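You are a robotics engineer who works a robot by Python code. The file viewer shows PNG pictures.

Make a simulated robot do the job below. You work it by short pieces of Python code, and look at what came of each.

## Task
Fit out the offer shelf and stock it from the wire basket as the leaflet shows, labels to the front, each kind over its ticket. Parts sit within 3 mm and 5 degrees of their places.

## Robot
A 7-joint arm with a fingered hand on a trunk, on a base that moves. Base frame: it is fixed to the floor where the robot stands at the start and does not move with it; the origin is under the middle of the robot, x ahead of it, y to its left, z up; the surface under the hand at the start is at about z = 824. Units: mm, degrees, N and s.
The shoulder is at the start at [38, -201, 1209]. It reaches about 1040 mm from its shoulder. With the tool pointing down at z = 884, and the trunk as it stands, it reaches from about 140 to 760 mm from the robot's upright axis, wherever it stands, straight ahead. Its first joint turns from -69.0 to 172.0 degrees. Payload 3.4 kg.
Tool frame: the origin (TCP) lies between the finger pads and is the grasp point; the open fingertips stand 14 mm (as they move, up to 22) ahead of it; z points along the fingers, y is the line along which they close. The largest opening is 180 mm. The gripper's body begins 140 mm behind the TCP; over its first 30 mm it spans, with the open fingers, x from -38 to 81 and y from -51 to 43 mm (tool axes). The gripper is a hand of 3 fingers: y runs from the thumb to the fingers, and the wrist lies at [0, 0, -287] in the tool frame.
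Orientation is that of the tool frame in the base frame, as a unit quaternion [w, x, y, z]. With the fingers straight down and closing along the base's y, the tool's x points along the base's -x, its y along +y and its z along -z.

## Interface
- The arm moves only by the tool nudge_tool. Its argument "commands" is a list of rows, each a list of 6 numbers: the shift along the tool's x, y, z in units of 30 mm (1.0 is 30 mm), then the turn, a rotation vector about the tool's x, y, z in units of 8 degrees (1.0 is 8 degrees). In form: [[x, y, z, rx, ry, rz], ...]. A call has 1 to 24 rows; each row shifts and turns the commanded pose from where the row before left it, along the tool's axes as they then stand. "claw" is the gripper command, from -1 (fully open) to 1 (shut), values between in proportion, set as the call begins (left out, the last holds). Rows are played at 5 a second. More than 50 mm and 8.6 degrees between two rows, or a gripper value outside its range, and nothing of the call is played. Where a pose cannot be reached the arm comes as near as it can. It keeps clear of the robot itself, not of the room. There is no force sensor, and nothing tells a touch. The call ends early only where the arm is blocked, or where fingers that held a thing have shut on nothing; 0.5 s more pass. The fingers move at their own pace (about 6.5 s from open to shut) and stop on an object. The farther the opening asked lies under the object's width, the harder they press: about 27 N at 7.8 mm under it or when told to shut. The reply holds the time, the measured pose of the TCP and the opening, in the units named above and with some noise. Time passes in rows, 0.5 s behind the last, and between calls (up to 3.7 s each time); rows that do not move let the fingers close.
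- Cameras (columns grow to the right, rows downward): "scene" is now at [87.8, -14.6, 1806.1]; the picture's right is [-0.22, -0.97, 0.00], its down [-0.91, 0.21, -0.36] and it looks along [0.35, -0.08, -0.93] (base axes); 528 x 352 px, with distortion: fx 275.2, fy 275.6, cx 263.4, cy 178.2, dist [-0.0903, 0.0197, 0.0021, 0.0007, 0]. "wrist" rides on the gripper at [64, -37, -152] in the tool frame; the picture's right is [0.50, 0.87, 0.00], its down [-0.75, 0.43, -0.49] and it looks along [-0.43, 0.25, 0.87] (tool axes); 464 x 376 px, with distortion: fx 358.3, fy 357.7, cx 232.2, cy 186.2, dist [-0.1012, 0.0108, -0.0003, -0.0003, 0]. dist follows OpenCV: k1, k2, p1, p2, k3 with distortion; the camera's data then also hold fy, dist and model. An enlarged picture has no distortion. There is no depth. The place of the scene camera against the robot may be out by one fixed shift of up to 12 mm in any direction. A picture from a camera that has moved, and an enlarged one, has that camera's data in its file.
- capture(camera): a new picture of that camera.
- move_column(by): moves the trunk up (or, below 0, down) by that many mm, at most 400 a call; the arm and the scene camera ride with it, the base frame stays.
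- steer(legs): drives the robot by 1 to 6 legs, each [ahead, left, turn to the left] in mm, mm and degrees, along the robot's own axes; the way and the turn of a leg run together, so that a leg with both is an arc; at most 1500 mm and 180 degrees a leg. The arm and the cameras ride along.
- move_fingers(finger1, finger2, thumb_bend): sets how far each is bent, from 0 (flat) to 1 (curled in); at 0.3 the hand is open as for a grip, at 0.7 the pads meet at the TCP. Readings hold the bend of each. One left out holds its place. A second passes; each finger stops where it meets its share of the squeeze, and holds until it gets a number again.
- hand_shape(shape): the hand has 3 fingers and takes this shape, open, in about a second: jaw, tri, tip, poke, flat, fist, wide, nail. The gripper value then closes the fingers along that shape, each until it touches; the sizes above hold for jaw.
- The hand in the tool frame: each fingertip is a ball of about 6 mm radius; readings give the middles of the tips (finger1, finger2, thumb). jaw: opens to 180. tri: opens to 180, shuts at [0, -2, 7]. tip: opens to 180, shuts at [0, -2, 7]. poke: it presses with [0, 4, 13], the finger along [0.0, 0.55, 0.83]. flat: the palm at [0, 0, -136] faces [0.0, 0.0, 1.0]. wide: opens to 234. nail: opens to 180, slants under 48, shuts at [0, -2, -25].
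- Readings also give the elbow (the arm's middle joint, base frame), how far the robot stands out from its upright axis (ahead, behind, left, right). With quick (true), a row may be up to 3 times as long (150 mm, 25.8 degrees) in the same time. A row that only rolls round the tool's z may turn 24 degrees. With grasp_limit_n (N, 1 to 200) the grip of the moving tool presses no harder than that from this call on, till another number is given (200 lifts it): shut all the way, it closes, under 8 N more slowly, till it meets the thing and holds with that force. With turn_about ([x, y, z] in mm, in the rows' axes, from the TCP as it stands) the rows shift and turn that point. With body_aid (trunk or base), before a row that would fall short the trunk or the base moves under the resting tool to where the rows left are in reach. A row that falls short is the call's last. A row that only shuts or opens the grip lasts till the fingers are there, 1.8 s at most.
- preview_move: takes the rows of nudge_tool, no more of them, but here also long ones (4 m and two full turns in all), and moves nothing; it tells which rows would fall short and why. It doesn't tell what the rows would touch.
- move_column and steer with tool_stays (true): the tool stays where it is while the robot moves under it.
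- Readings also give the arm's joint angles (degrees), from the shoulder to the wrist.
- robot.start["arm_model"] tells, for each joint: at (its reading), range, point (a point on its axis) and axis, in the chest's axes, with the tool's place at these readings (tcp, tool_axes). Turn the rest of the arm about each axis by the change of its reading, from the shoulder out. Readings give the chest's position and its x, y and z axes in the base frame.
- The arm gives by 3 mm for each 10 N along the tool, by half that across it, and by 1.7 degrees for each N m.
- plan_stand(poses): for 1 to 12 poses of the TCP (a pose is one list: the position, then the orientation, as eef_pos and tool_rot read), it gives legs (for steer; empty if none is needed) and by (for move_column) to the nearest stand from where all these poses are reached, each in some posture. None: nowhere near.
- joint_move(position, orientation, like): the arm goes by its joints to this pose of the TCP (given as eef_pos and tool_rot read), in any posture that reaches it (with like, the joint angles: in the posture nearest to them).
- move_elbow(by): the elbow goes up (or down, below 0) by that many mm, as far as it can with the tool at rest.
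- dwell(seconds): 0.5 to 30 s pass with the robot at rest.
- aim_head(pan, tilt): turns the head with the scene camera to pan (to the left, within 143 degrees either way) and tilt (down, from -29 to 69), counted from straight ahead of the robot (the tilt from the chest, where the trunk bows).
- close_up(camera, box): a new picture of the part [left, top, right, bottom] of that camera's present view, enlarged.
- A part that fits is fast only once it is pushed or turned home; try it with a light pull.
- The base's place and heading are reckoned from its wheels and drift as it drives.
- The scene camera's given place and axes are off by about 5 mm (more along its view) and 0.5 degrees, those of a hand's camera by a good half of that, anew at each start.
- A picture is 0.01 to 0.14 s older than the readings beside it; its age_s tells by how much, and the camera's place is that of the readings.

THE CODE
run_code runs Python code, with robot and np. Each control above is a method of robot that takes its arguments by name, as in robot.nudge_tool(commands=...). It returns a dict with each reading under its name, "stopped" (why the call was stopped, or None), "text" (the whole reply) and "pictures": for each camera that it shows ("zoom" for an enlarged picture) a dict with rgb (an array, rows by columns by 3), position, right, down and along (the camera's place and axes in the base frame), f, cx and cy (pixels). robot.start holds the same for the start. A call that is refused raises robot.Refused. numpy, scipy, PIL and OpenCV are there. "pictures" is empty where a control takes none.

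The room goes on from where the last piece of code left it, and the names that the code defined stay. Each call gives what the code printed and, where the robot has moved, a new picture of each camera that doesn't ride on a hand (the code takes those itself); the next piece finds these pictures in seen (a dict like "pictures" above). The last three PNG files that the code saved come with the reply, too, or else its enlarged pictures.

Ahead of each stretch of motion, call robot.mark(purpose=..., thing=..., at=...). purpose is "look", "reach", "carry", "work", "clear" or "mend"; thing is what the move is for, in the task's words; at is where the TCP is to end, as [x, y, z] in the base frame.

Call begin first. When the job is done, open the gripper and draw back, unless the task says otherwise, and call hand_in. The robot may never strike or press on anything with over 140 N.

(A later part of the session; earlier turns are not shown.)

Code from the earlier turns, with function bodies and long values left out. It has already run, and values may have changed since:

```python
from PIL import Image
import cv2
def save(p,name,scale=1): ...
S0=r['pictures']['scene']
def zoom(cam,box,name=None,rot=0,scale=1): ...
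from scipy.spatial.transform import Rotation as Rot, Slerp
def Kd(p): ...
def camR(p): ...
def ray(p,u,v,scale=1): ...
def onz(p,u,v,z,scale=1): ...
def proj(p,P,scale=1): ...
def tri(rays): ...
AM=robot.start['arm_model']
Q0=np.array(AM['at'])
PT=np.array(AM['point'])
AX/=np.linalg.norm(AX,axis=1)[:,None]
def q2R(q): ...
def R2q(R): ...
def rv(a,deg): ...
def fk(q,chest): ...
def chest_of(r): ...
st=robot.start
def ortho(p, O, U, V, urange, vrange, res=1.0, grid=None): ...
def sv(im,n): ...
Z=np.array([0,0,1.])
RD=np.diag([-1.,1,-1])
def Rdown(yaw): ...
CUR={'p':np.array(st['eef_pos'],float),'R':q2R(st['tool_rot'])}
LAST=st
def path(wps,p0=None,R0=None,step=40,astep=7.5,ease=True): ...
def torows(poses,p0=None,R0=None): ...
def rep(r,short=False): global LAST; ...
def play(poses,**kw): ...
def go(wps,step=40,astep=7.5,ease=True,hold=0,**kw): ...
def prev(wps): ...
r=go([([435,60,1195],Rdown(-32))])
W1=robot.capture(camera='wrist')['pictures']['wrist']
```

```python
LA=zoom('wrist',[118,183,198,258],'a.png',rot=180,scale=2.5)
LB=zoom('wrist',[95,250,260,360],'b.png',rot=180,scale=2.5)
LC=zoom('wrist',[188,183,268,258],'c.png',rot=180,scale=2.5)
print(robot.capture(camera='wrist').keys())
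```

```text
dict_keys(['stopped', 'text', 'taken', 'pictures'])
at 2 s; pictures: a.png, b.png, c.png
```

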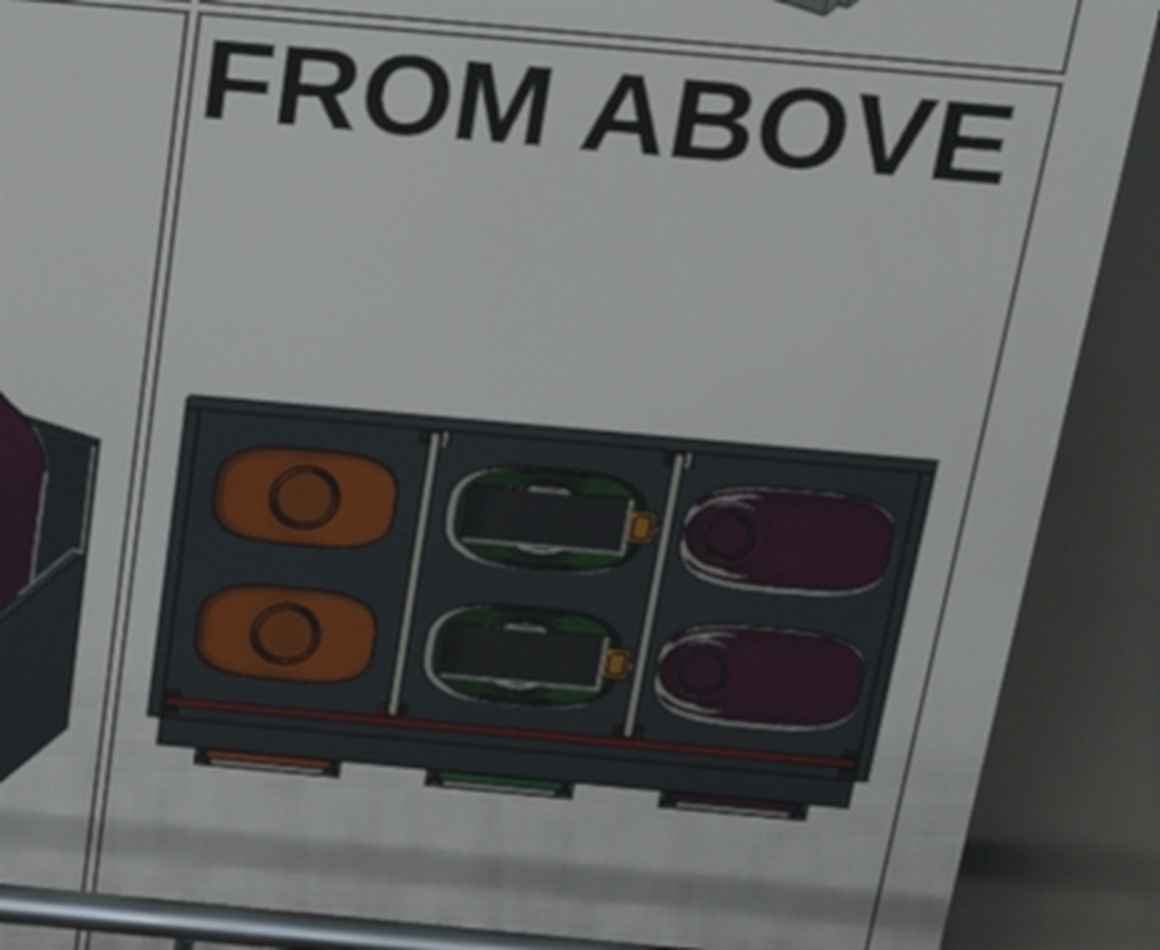

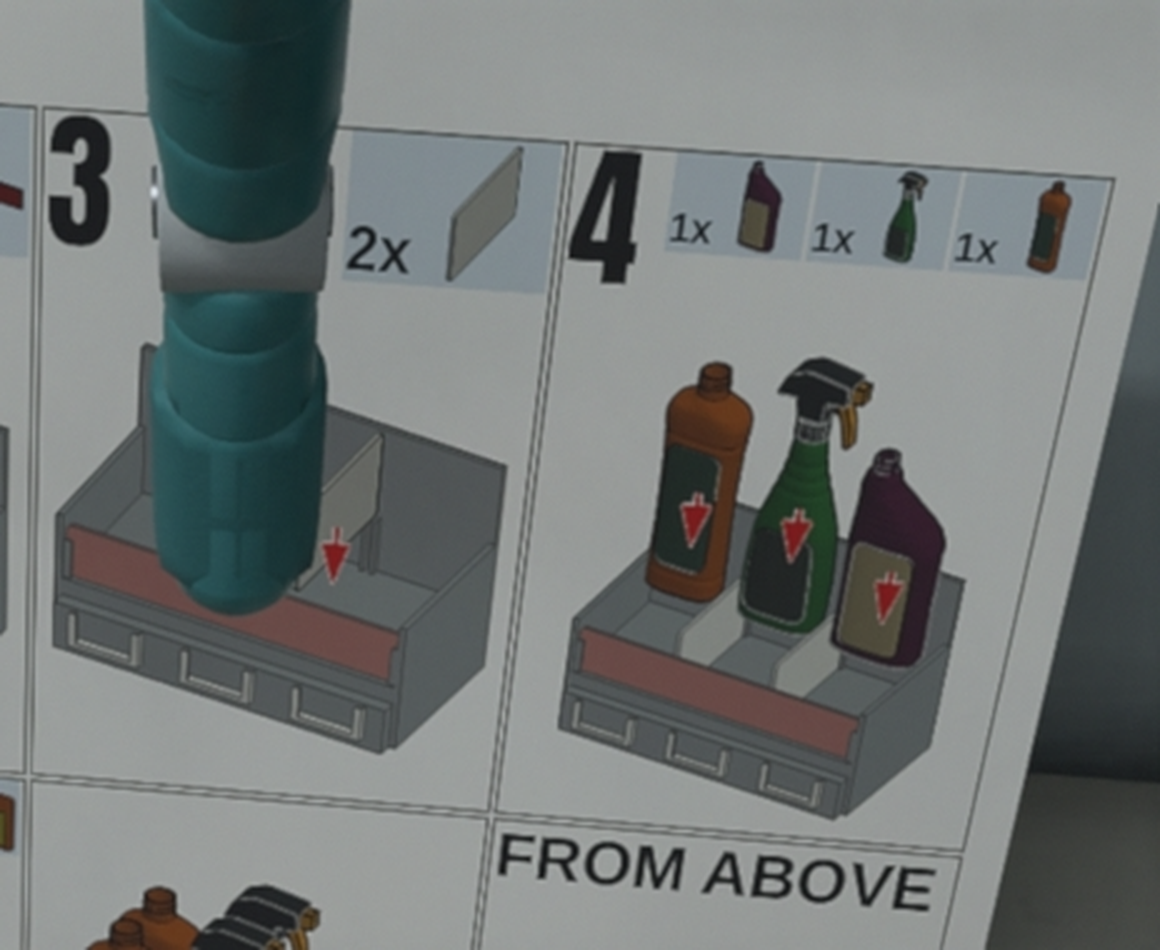

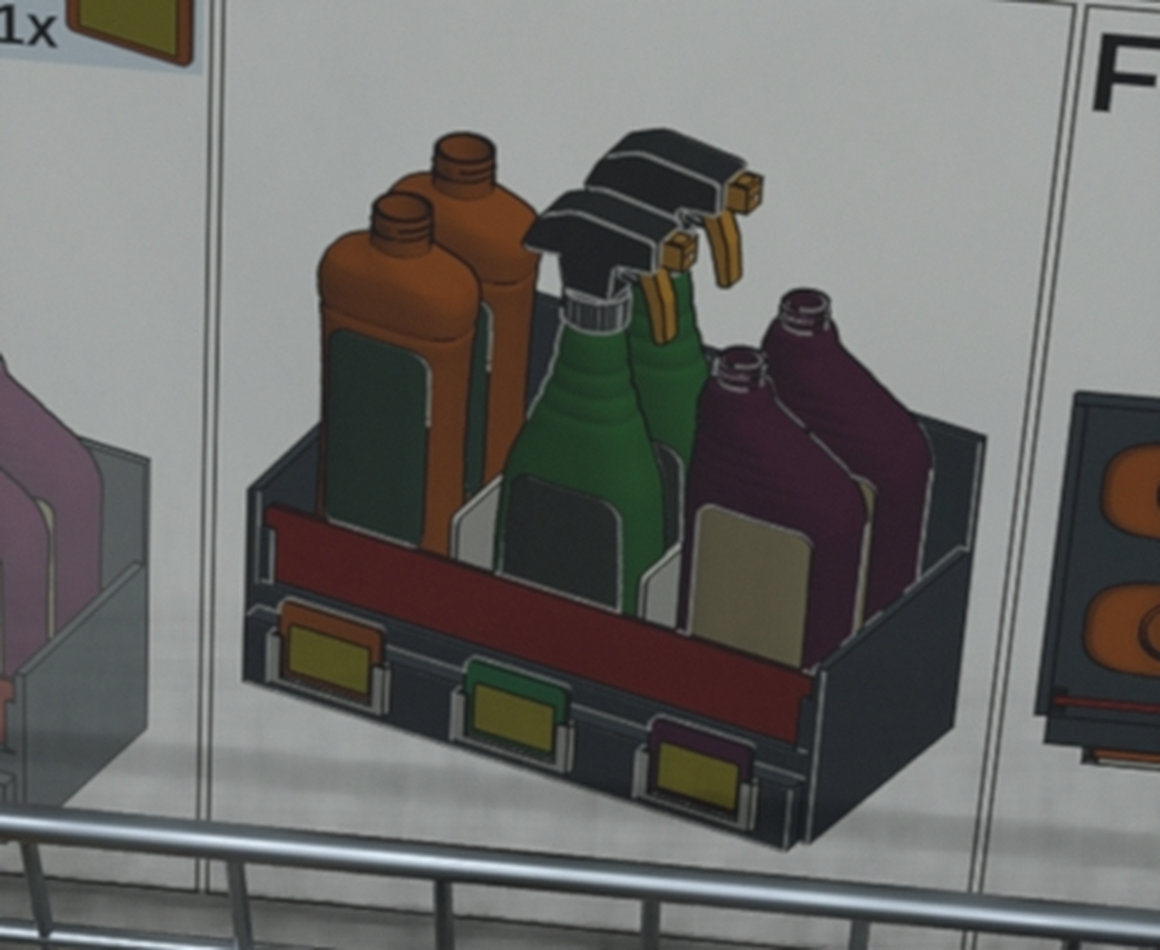

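```python
def mosaic(cam,box,zf=4):
    # stitch undistorted tiles into one high-res pinhole picture
    W,H=(528,352) if cam=='scene' else (464,376)
    tw,th=W/zf,H/zf
    nx=max(1,int(np.ceil((box[2]-box[0]-tw)/(tw*.92)))+1);ny=max(1,int(np.ceil((box[3]-box[1]-th)/(th*.92)))+1)
    T=[]
    for x in np.linspace(box[0],max(box[0],box[2]-tw),nx):
        for y in np.linspace(box[1],max(box[1],box[3]-th),ny):
            T.append(zoom(cam,[int(x),int(y),int(min(W,x+tw)),int(min(H,y+th))]))
    f=(275.2 if cam=='scene' else 358.3)*zf
    x0=min(-t['cx']/t['f'] for t in T);x1=max((t['rgb'].shape[1]-1-t['cx'])/t['f'] for t in T)
    y0=min(-t['cy']/t['f'] for t in T);y1=max((t['rgb'].shape[0]-1-t['cy'])/t['f'] for t in T)
    w,h=int((x1-x0)*f),int((y1-y0)*f);cx,cy=-x0*f,-y0*f
    acc=np.zeros((h,w,3),'f4');wt=np.zeros((h,w),'f4')
    for t in T:
        s=f/t['f'];M=np.array([[s,0,cx-s*t['cx']],[0,s,cy-s*t['cy']]])
        m=np.zeros(t['rgb'].shape[:2],'f4');m[3:-3,3:-3]=1
        m=cv2.warpAffine(m,M,(w,h));acc+=cv2.warpAffine(t['rgb'].astype('f4'),M,(w,h),flags=cv2.INTER_CUBIC)*m[...,None];wt+=m
    out={k:np.mean([t[k] for t in T],0) for k in('position','right','down','along')}
    out.update(rgb=np.clip(acc/np.maximum(wt,1e-3)[...,None],0,255).astype('u1'),f=f,cx=cx,cy=cy,cam=cam,eef=np.array(LAST['eef_pos']),R=q2R(LAST['tool_rot']),tips=np.array(LAST['fingertips']),sd=np.std([t['position'] for t in T],0))
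    return out
def crop(p,box,scale=1,name=None,gamma=1,grid=None,pts=None):
    x0,y0,x1,y1=[int(b) for b in box]
    im=np.array(Image.fromarray(p['rgb']).crop((x0,y0,x1,y1)).resize((int((x1-x0)*scale),int((y1-y0)*scale)),Image.BICUBIC))
    if gamma!=1: im=(255*(im/255.)**gamma).astype('u1')
    q=dict(p);q.update(rgb=im,f=p['f']*scale,cx=(p['cx']-x0+.5)*scale-.5,cy=(p['cy']-y0+.5)*scale-.5)
    if 'fy' in p:q['fy']=p['fy']*scale
    if name: sv(im,name)
    return q
MS1=mosaic('scene',[275,85,400,228],6);print(MS1['rgb'].shape,MS1['position'],MS1['sd'])
MB1=mosaic('scene',[108,132,295,238],6);print(MB1['rgb'].shape)
MW1=mosaic('wrist',[0,0,464,280],3);print(MW1['rgb'].shape,MW1['position'],MW1['sd'])
sv((255*(MS1['rgb']/255.)**.75).astype('u1'),'a.png');sv(MB1['rgb'],'b.png');sv(MW1['rgb'],'c.png')
```

```text
(887, 776, 3) [  87.2  -18.1 1806.3] [0. 0. 0.]
(666, 1153, 3)
(910, 1502, 3) [ 356.7   62.7 1347.4] [0. 0. 0.]
at 2 s; pictures: a.png, b.png, c.png
```

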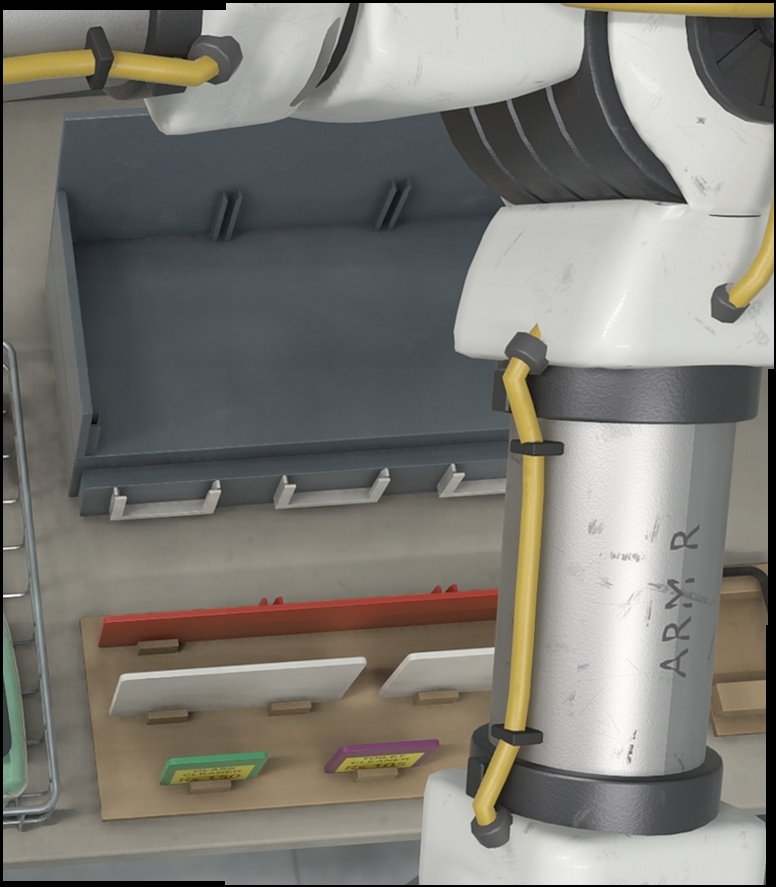

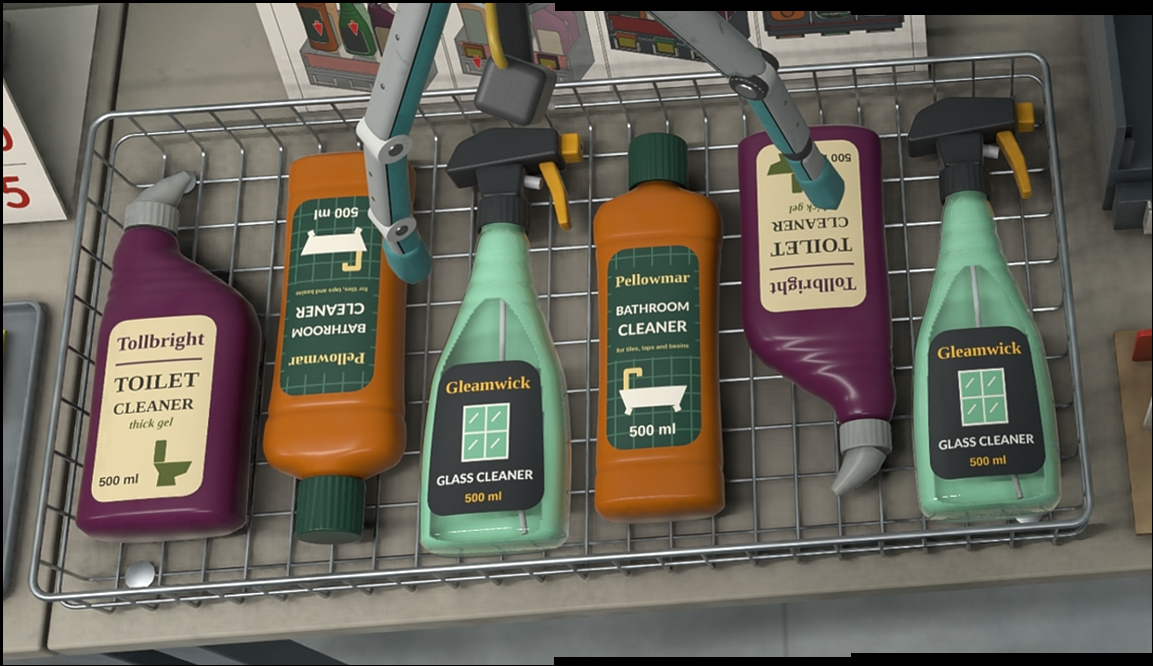

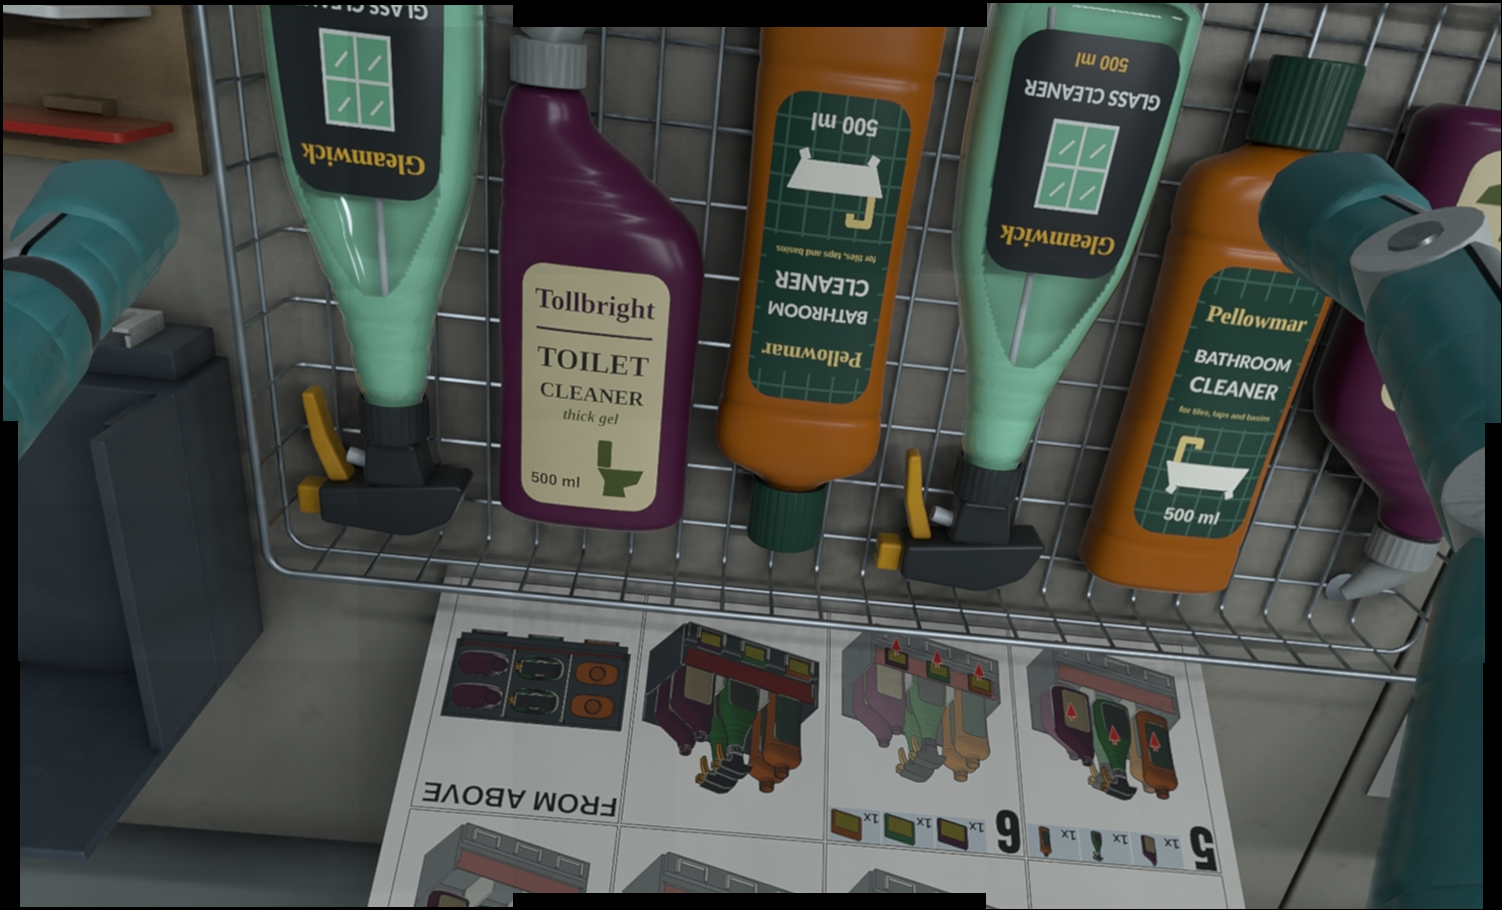

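```python
r=go([([392,-250,1060],Rdown(-85))])
MW2=mosaic('wrist',[0,0,464,376],3);print(MW2['rgb'].shape,MW2['position'])
def G(im,g=.7): return (255*(im/255.)**g).astype('u1')
sv(G(MW2['rgb']),'a.png')
MB2=mosaic('scene',[108,62,295,238],6);sv(MB2['rgb'],'b.png')
print(fk(r['joint angles'],chest_of(r))[0])
```

```text
t 4.9 pos [388.3, -251.3, 1059.6] err [-3.7 -1.3 -0.4] aerr [0.16 0.01 0.11] w 179.9 stop None
   q [124.8, 68.6, -95.8, 139.4, 115.1, -96.7, 66.5] tips [[83.2, 48.0, 7.0], [-83.5, 47.8, 6.6], [-0.2, -95.8, 7.5]] elbow [185.7, -548.4, 1297.3] chest [19.9, -6.3, 1208.3]
(1225, 1505, 3) [ 346.4 -191.6 1210.6]
[ 384.72 -250.33 1059.85]
at 5 s; pictures: scene, a.png, b.png
```

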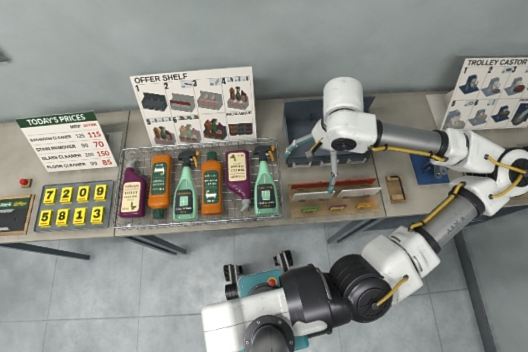

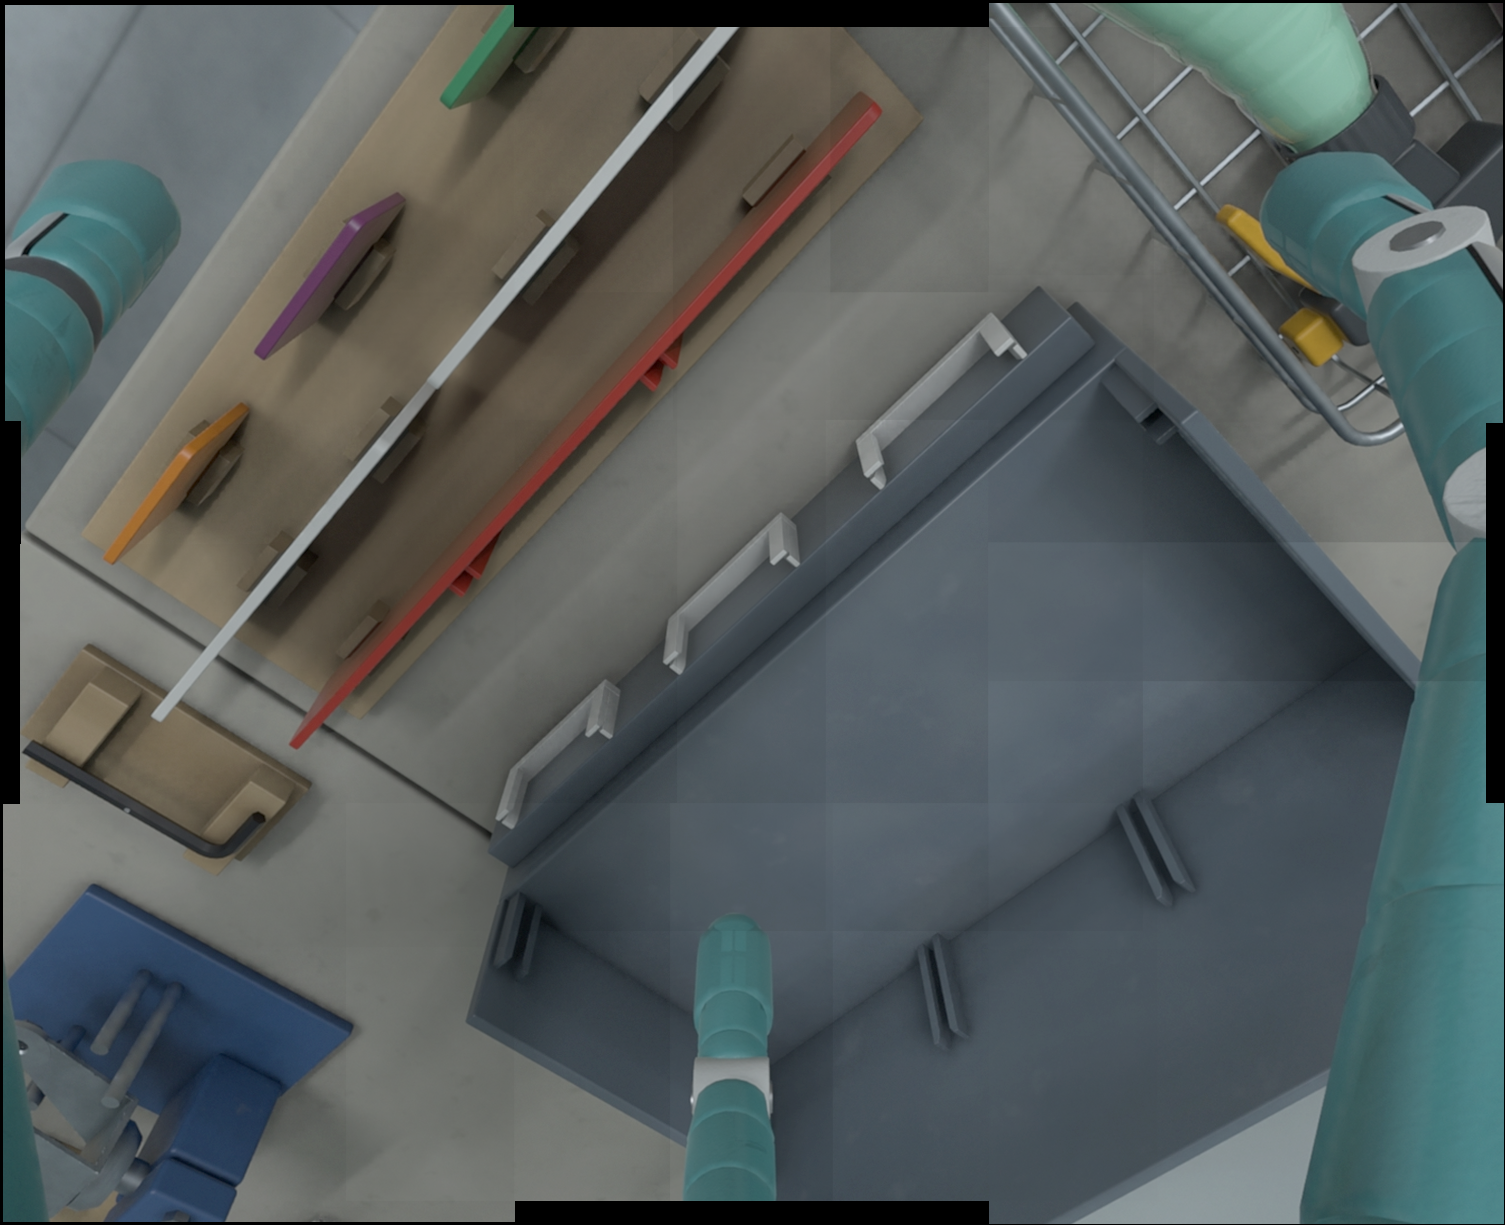

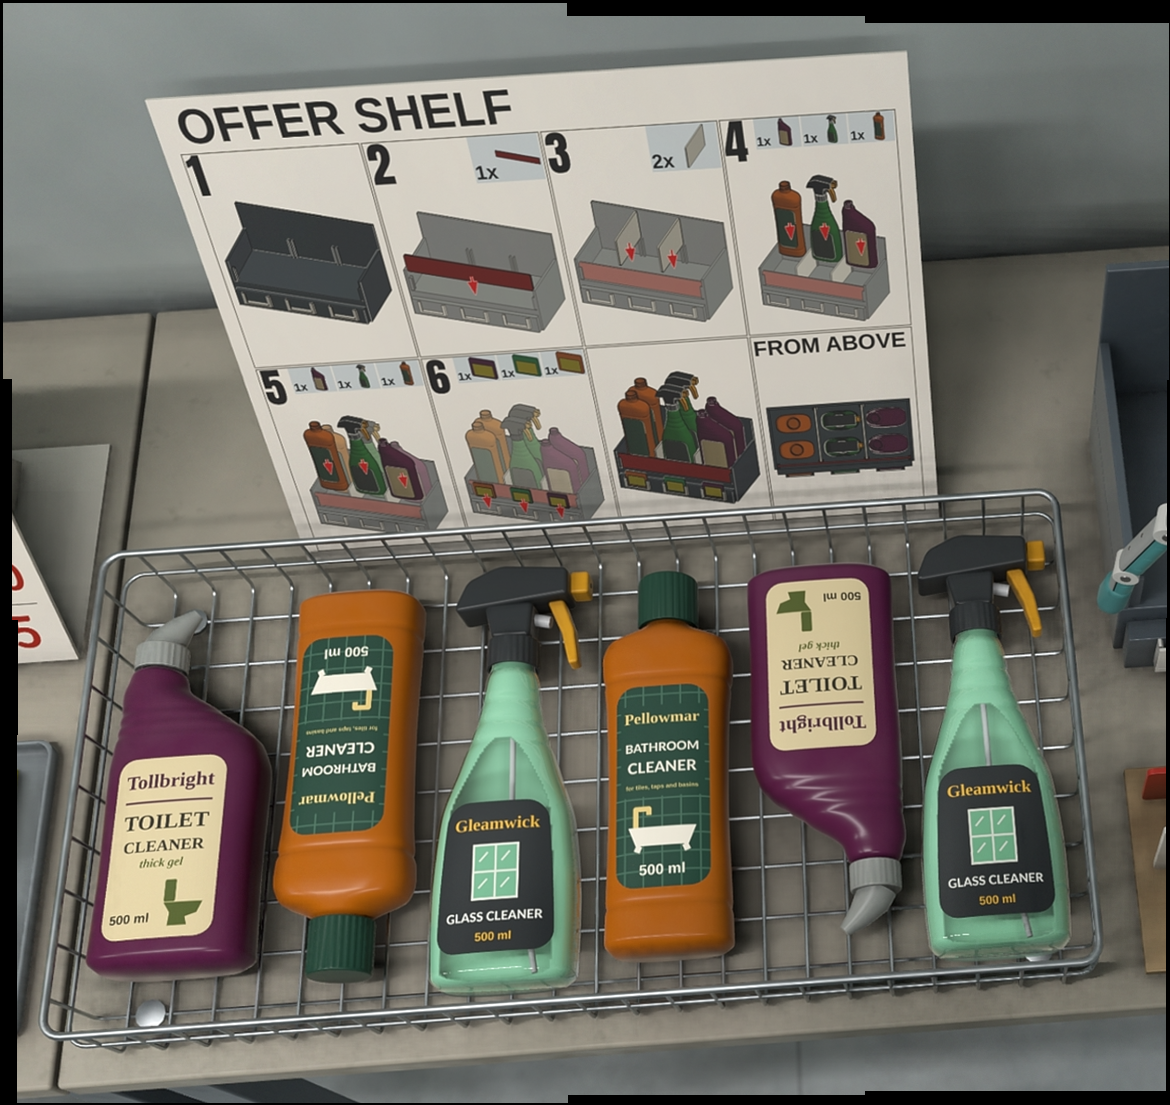

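```python
MS2=mosaic('scene',[275,85,400,228],6)
c=crop(MS2,[0,400,776,887],2,'a.png',.75)
for n,a,b in [('trayBL',(920,119),(82,617)),('rail topL',(871,107),(104,618)),('sideL top front',(1190,418),(88,416)),('holderL',(1020,356),(116,488))]:
    print(n,tri([ray(MW2,*a),ray(MS1,*b)]))
print(tri([ray(MW2,920,119),ray(MW1,207,174)]))
print(tri([ray(MW2,871,107),ray(MW1,124,136)]))
print(tri([ray(MW2,1190,418),ray(MW1,97,440)]))
```

```text
trayBL (array([ 410.2 , -188.11,  827.54]), [0.72, 0.72])
rail topL (array([ 389.72, -193.26,  875.84]), [0.61, 0.61])
sideL top front (array([ 488.84, -202.71,  950.46]), [1.17, 1.17])
holderL (array([ 474.47, -223.83,  868.26]), [0.5, 0.5])
(array([ 413.96, -187.85,  822.9 ]), [2.4, 2.4])
(array([ 392.52, -193.98,  872.13]), [2.73, 2.73])
(array([ 498.67, -204.27,  938.63]), [1.88, 1.88])
at 5 s; pictures: a.png
```

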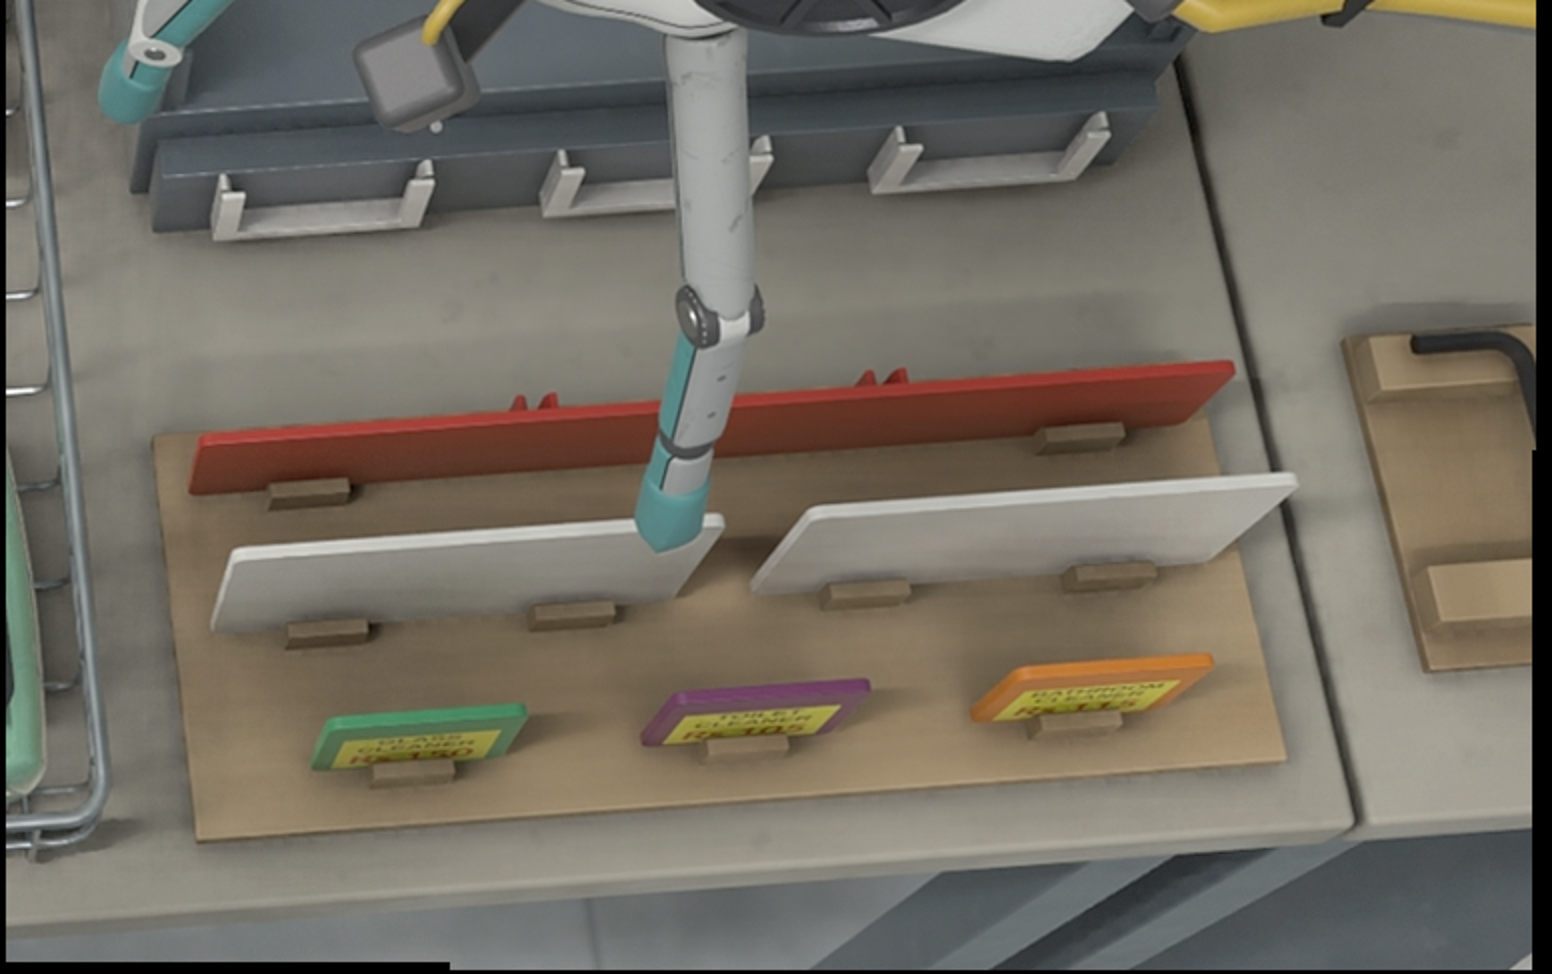

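```python
a=onz(MW2,871,107,874);b=onz(MW2,295,746,874);print(a,b,(a+b)/2,np.degrees(np.arctan2(a[0]-b[0],a[1]-b[1])),np.linalg.norm(a-b))
robot.mark(purpose='reach',thing='front rail of the offer shelf',at=[366,-352,868])
r=go([([368,-350,975],Rdown(-98.6))],claw=-0.2)
MW3=mosaic('wrist',[0,0,464,376],3);print(MW3['rgb'].shape,MW3['position'],MW3['sd'])
sv(G(MW3['rgb']),'a.png')
MS3=mosaic('scene',[275,85,400,228],6);crop(MS3,[0,0,776,887],1.5,'b.png',.75);
```

```text
[ 389.54 -193.72  874.  ] [ 346.16 -499.36  874.  ] [ 367.85 -346.54  874.  ] 8.077157662201914 308.70326560990776
t 7.0 pos [364.8, -349.7, 974.8] err [-3.2  0.3 -0.2] aerr [ 0.09  0.07 -0.48] w 108.8 stop None
   q [115.9, 87.2, -101.0, 143.3, 99.7, -96.1, 65.4] tips [[52.1, 30.7, 7.3], [-51.5, 29.6, 8.1], [0.0, -60.8, 8.1]] elbow [85.3, -582.9, 1223.2] chest [18.8, -7.2, 1209.1]
(1225, 1505, 3) [ 337.  -281.2 1125.3] [0. 0. 0.]
at 7 s; pictures: scene, a.png, b.png
```

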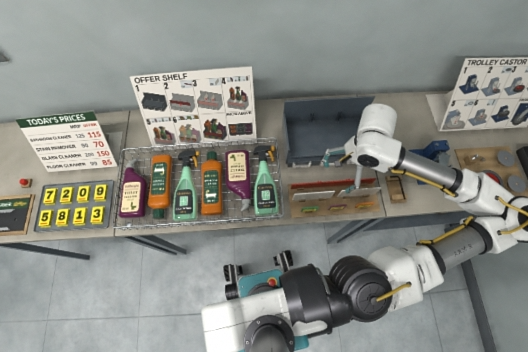

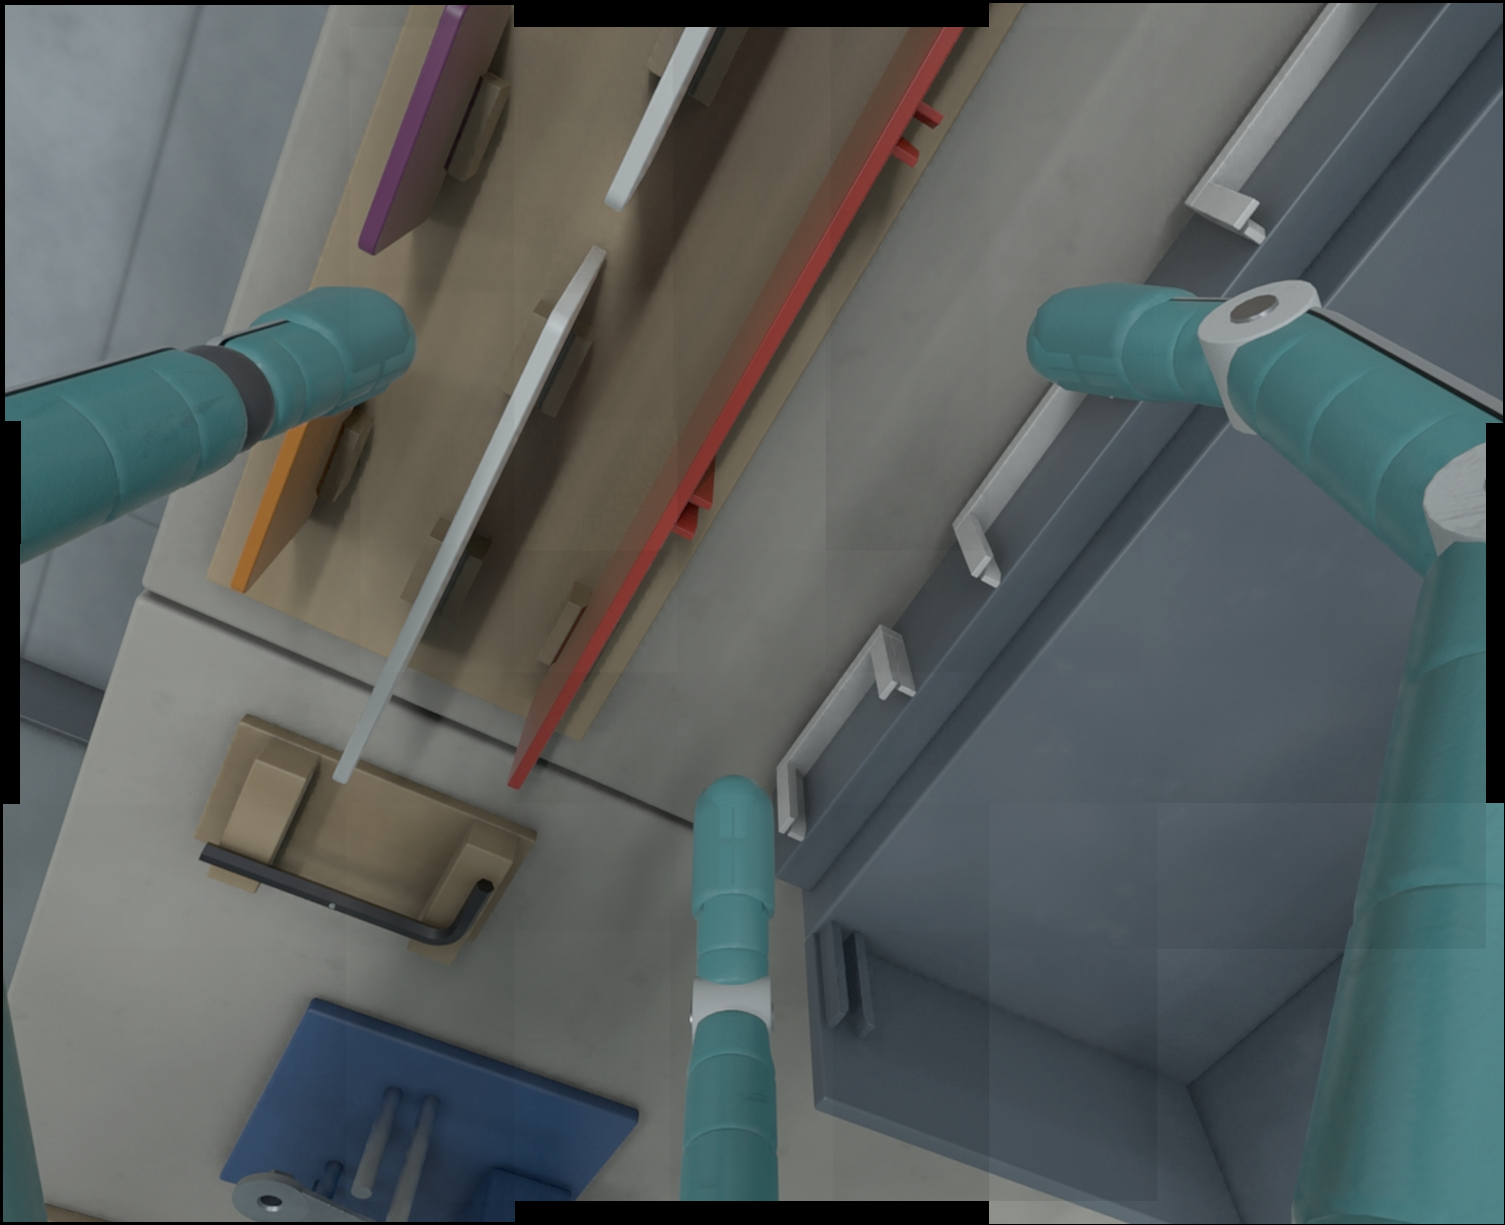

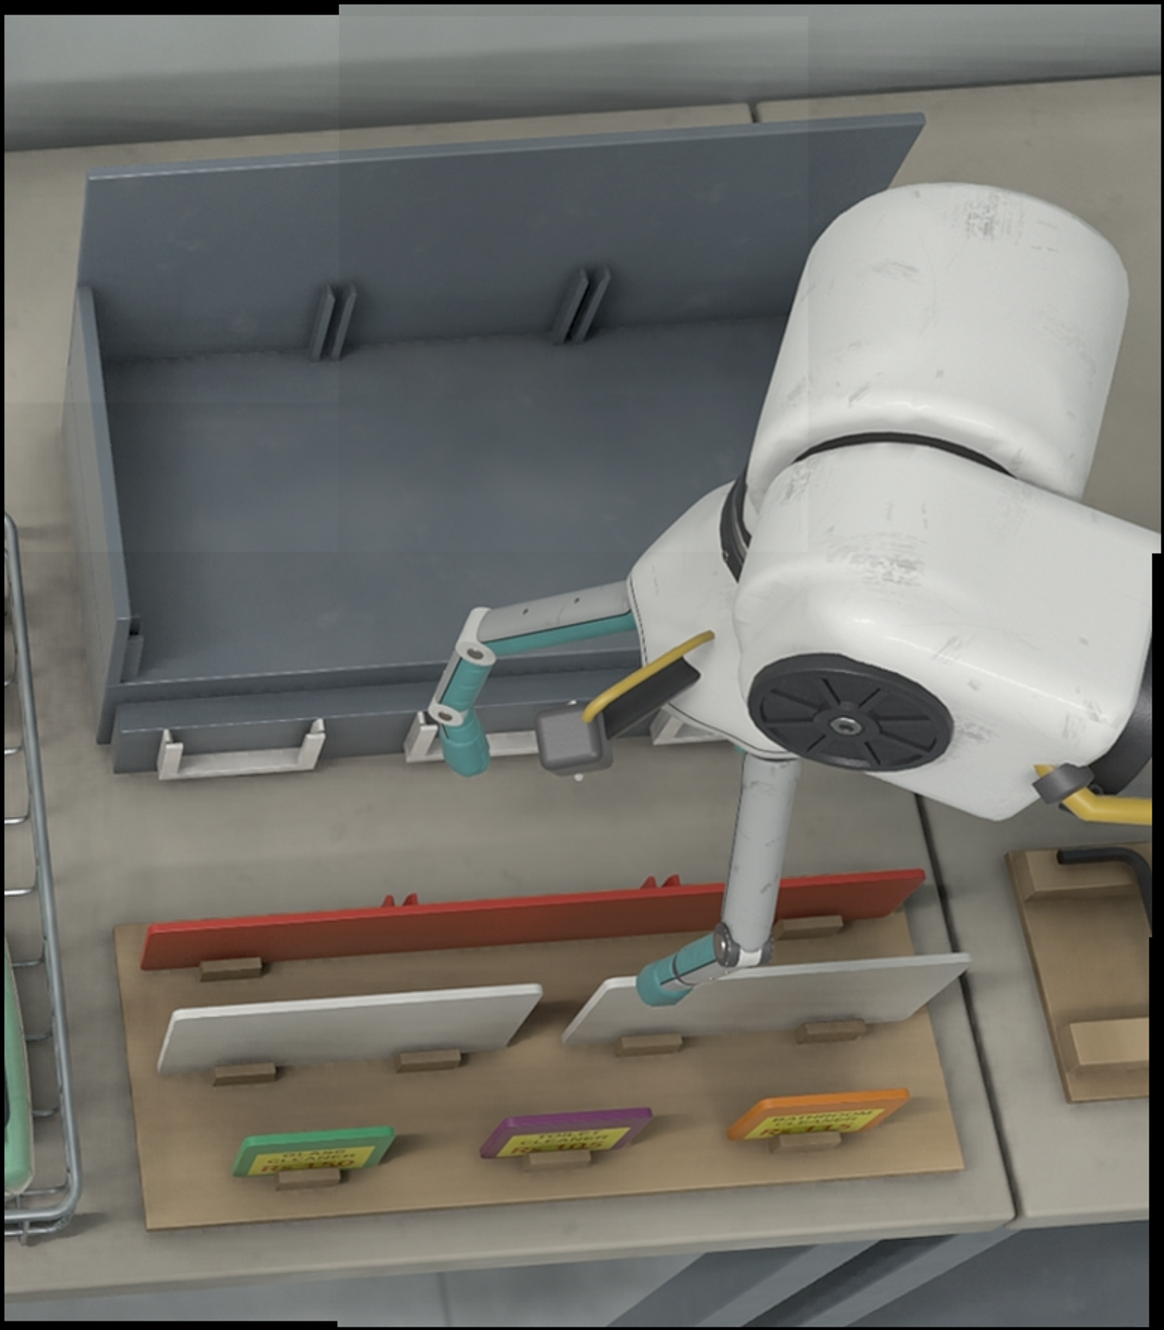

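```python
CUR['p']=CUR['p']+np.array([-3.2,0,0])
V=dict(W1=MW1,W2=MW2,W3=MW3,S1=MS1,S2=MS2,S3=MS3,B1=MB1,B2=MB2)
def s3(x,y): return ((x+.5)/1.5-.5,(y+.5)/1.5-.5)
def s2(x,y): return ((x+.5)/2-.5,(y+.5)/2-.5+400)
OBS={
'trayFR':dict(W2=(83,537),W3=(208,577),S3=s3(962,1168),S2=s2(1286,760)),
'trayBR':dict(W2=(362,718),W3=(580,741)),
'trayBL':dict(W2=(920,119),W1=(207,174),S3=s3(116,926),S2=s2(154,436)),
'hexA':dict(W2=(89,644),W3=(246,715),S3=s3(1069,1100)),
'hexB':dict(W2=(311,784),W3=(536,833),S3=s3(1006,852)),
'hexdot':dict(W2=(127,810),W3=(332,906)),
'sideRfo':dict(W2=(466,1022),W3=(814,1107)),
'sideLfo':dict(W2=(1197,412),W1=(108,426),S3=s3(119,619)),
'sideLfi':dict(W2=(1182,427),W1=(92,441),S3=s3(130,618)),
'ledgeRf':dict(W2=(488,852),W3=(776,878),S2=s2(1157,102)),
'ledgeLf':dict(W2=(1070,315),W1=(172,358),S3=s3(117,730),S2=s2(158,175)),
'railR':dict(W2=(294,747),W3=(514,787)),
'divR':dict(W2=(157,719),W3=(340,782)),
}
def sheet(items,name,half=14,sc=7,cols=7,g=.7):
    T=[]
    for n,v,(x,y) in items:
        im=V[v]['rgb'];M=np.array([[sc,0,half*sc-sc*x],[0,sc,half*sc-sc*y]],float)
        t=cv2.warpAffine(im,M,(2*half*sc+4,2*half*sc+4),flags=cv2.INTER_CUBIC).astype(float)
        lo,hi=np.percentile(t,.5),np.percentile(t,99.5);t=(np.clip((t-lo)/(hi-lo+1e-6),0,1)**g*255).astype('u1').copy()
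        c=half*sc
        for d in(-1,1):
            cv2.line(t,(c+4*d,c),(c+14*d,c),(255,0,0),1);cv2.line(t,(c,c+4*d),(c,c+14*d),(255,0,0),1)
        cv2.putText(t,n+' '+v,(3,14),0,.5,(255,255,0),1);t[-2:]=0;t[:,-2:]=0;T.append(t)
    while len(T)%cols:T.append(T[0]*0)
    sv(np.vstack([np.hstack(T[i:i+cols]) for i in range(0,len(T),cols)]),name)
sheet([(n,v,xy) for n,o in OBS.items() for v,xy in o.items()],'a.png')
for n,o in OBS.items(): print(n,tri([ray(V[v],*xy) for v,xy in o.items()]))
```

```text
trayFR (array([ 232.79, -497.65,  820.03]), [2.58, 2.93, 0.19, 0.6])
trayBR (array([ 362.39, -509.45,  827.94]), [1.72, 1.72])
trayBL (array([ 413.41, -189.04,  818.75]), [1.9, 3.53, 1.36, 1.08])
hexA (array([ 250.27, -553.27,  813.7 ]), [1.37, 2.65, 1.38])
hexB (array([ 360.57, -572.9 ,  809.57]), [1.52, 2.43, 0.96])
hexdot (array([ 311.57, -492.75,  939.29]), [1.6, 1.6])
sideRfo (array([ 454.54, -538.33,  924.57]), [1.2, 1.2])
sideLfo (array([ 497.09, -202.3 ,  935.52]), [1.52, 1.42, 1.53])
sideLfi (array([ 498.61, -207.74,  936.31]), [1.05, 2.99, 2.45])
ledgeRf (array([ 438.3 , -522.89,  852.35]), [1.34, 1.51, 0.22])
ledgeLf (array([ 484.08, -205.76,  860.99]), [2.17, 5.78, 1.72, 1.9])
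railR (array([ 344.63, -478.98,  895.65]), [1.69, 1.69])
divR (array([ 312.97, -415.48,  979.58]), [0.18, 0.18])
at 7 s; pictures: a.png
```

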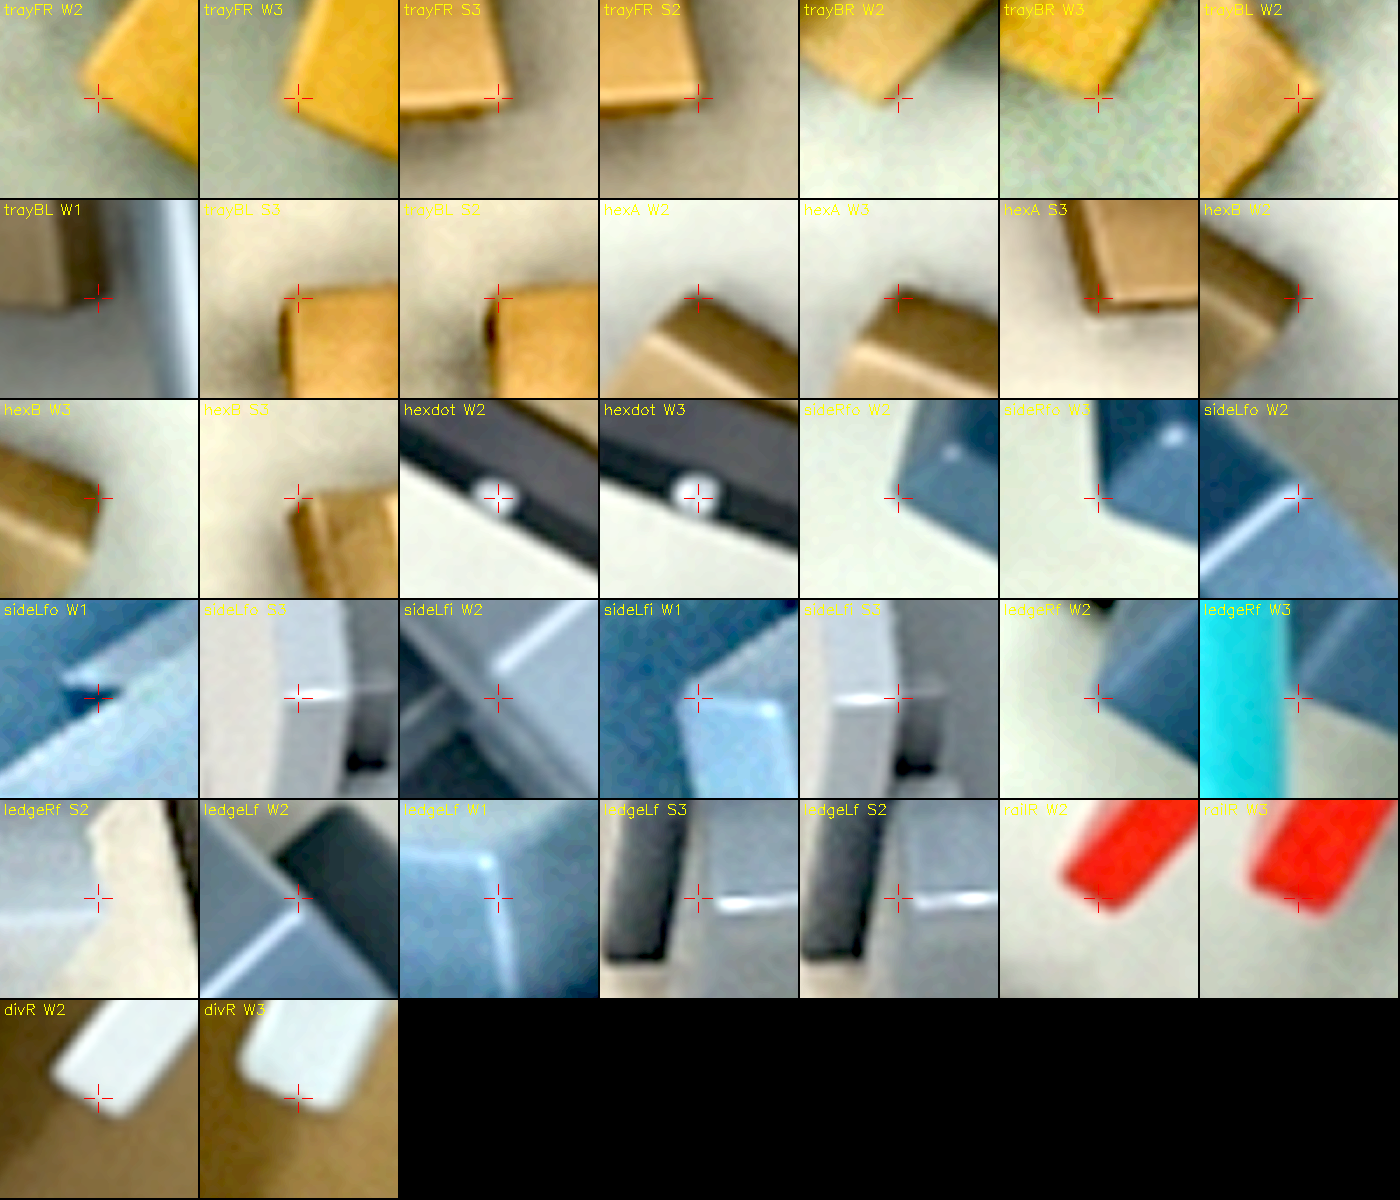

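```python
def enh(im,g=.8):
    t=im.astype(float);lo,hi=np.percentile(t,.3),np.percentile(t,99.7);return (np.clip((t-lo)/(hi-lo),0,1)**g*255).astype('u1')
def tile(ims,cols):
    h=max(i.shape[0] for i in ims);w=max(i.shape[1] for i in ims)
    T=[np.pad(i,((0,h-i.shape[0]),(0,w-i.shape[1]),(0,0))) for i in ims]
    while len(T)%cols:T.append(T[0]*0)
    return np.vstack([np.hstack(T[i:i+cols]) for i in range(0,len(T),cols)])
def cg(p,x,y,half=80,sc=3,step=20):
    x=int(x);y=int(y)
    im=enh(crop(p,[x-half,y-half,x+half,y+half],sc)['rgb']).copy()
    for g in range(((x-half)//step+1)*step,x+half,step):
        i=int((g-x+half+.5)*sc);cv2.line(im,(i,0),(i,8),(255,255,0),1);cv2.putText(im,str(g),(i-14,20),0,.35,(255,255,0),1)
    for g in range(((y-half)//step+1)*step,y+half,step):
        i=int((g-y+half+.5)*sc);cv2.line(im,(0,i),(8,i),(255,255,0),1);cv2.putText(im,str(g),(10,i+4),0,.35,(255,255,0),1)
    return im
sv(tile([cg(MW2,1140,390),cg(MW2,520,940),cg(MW3,840,980),cg(MW2,1155,850),cg(MW2,940,990),cg(MW2,1020,335),cg(MW3,1230,210),cg(MW3,890,660),cg(MW3,915,135)],3),'a.png')
```

```text
at 7 s; pictures: a.png
```

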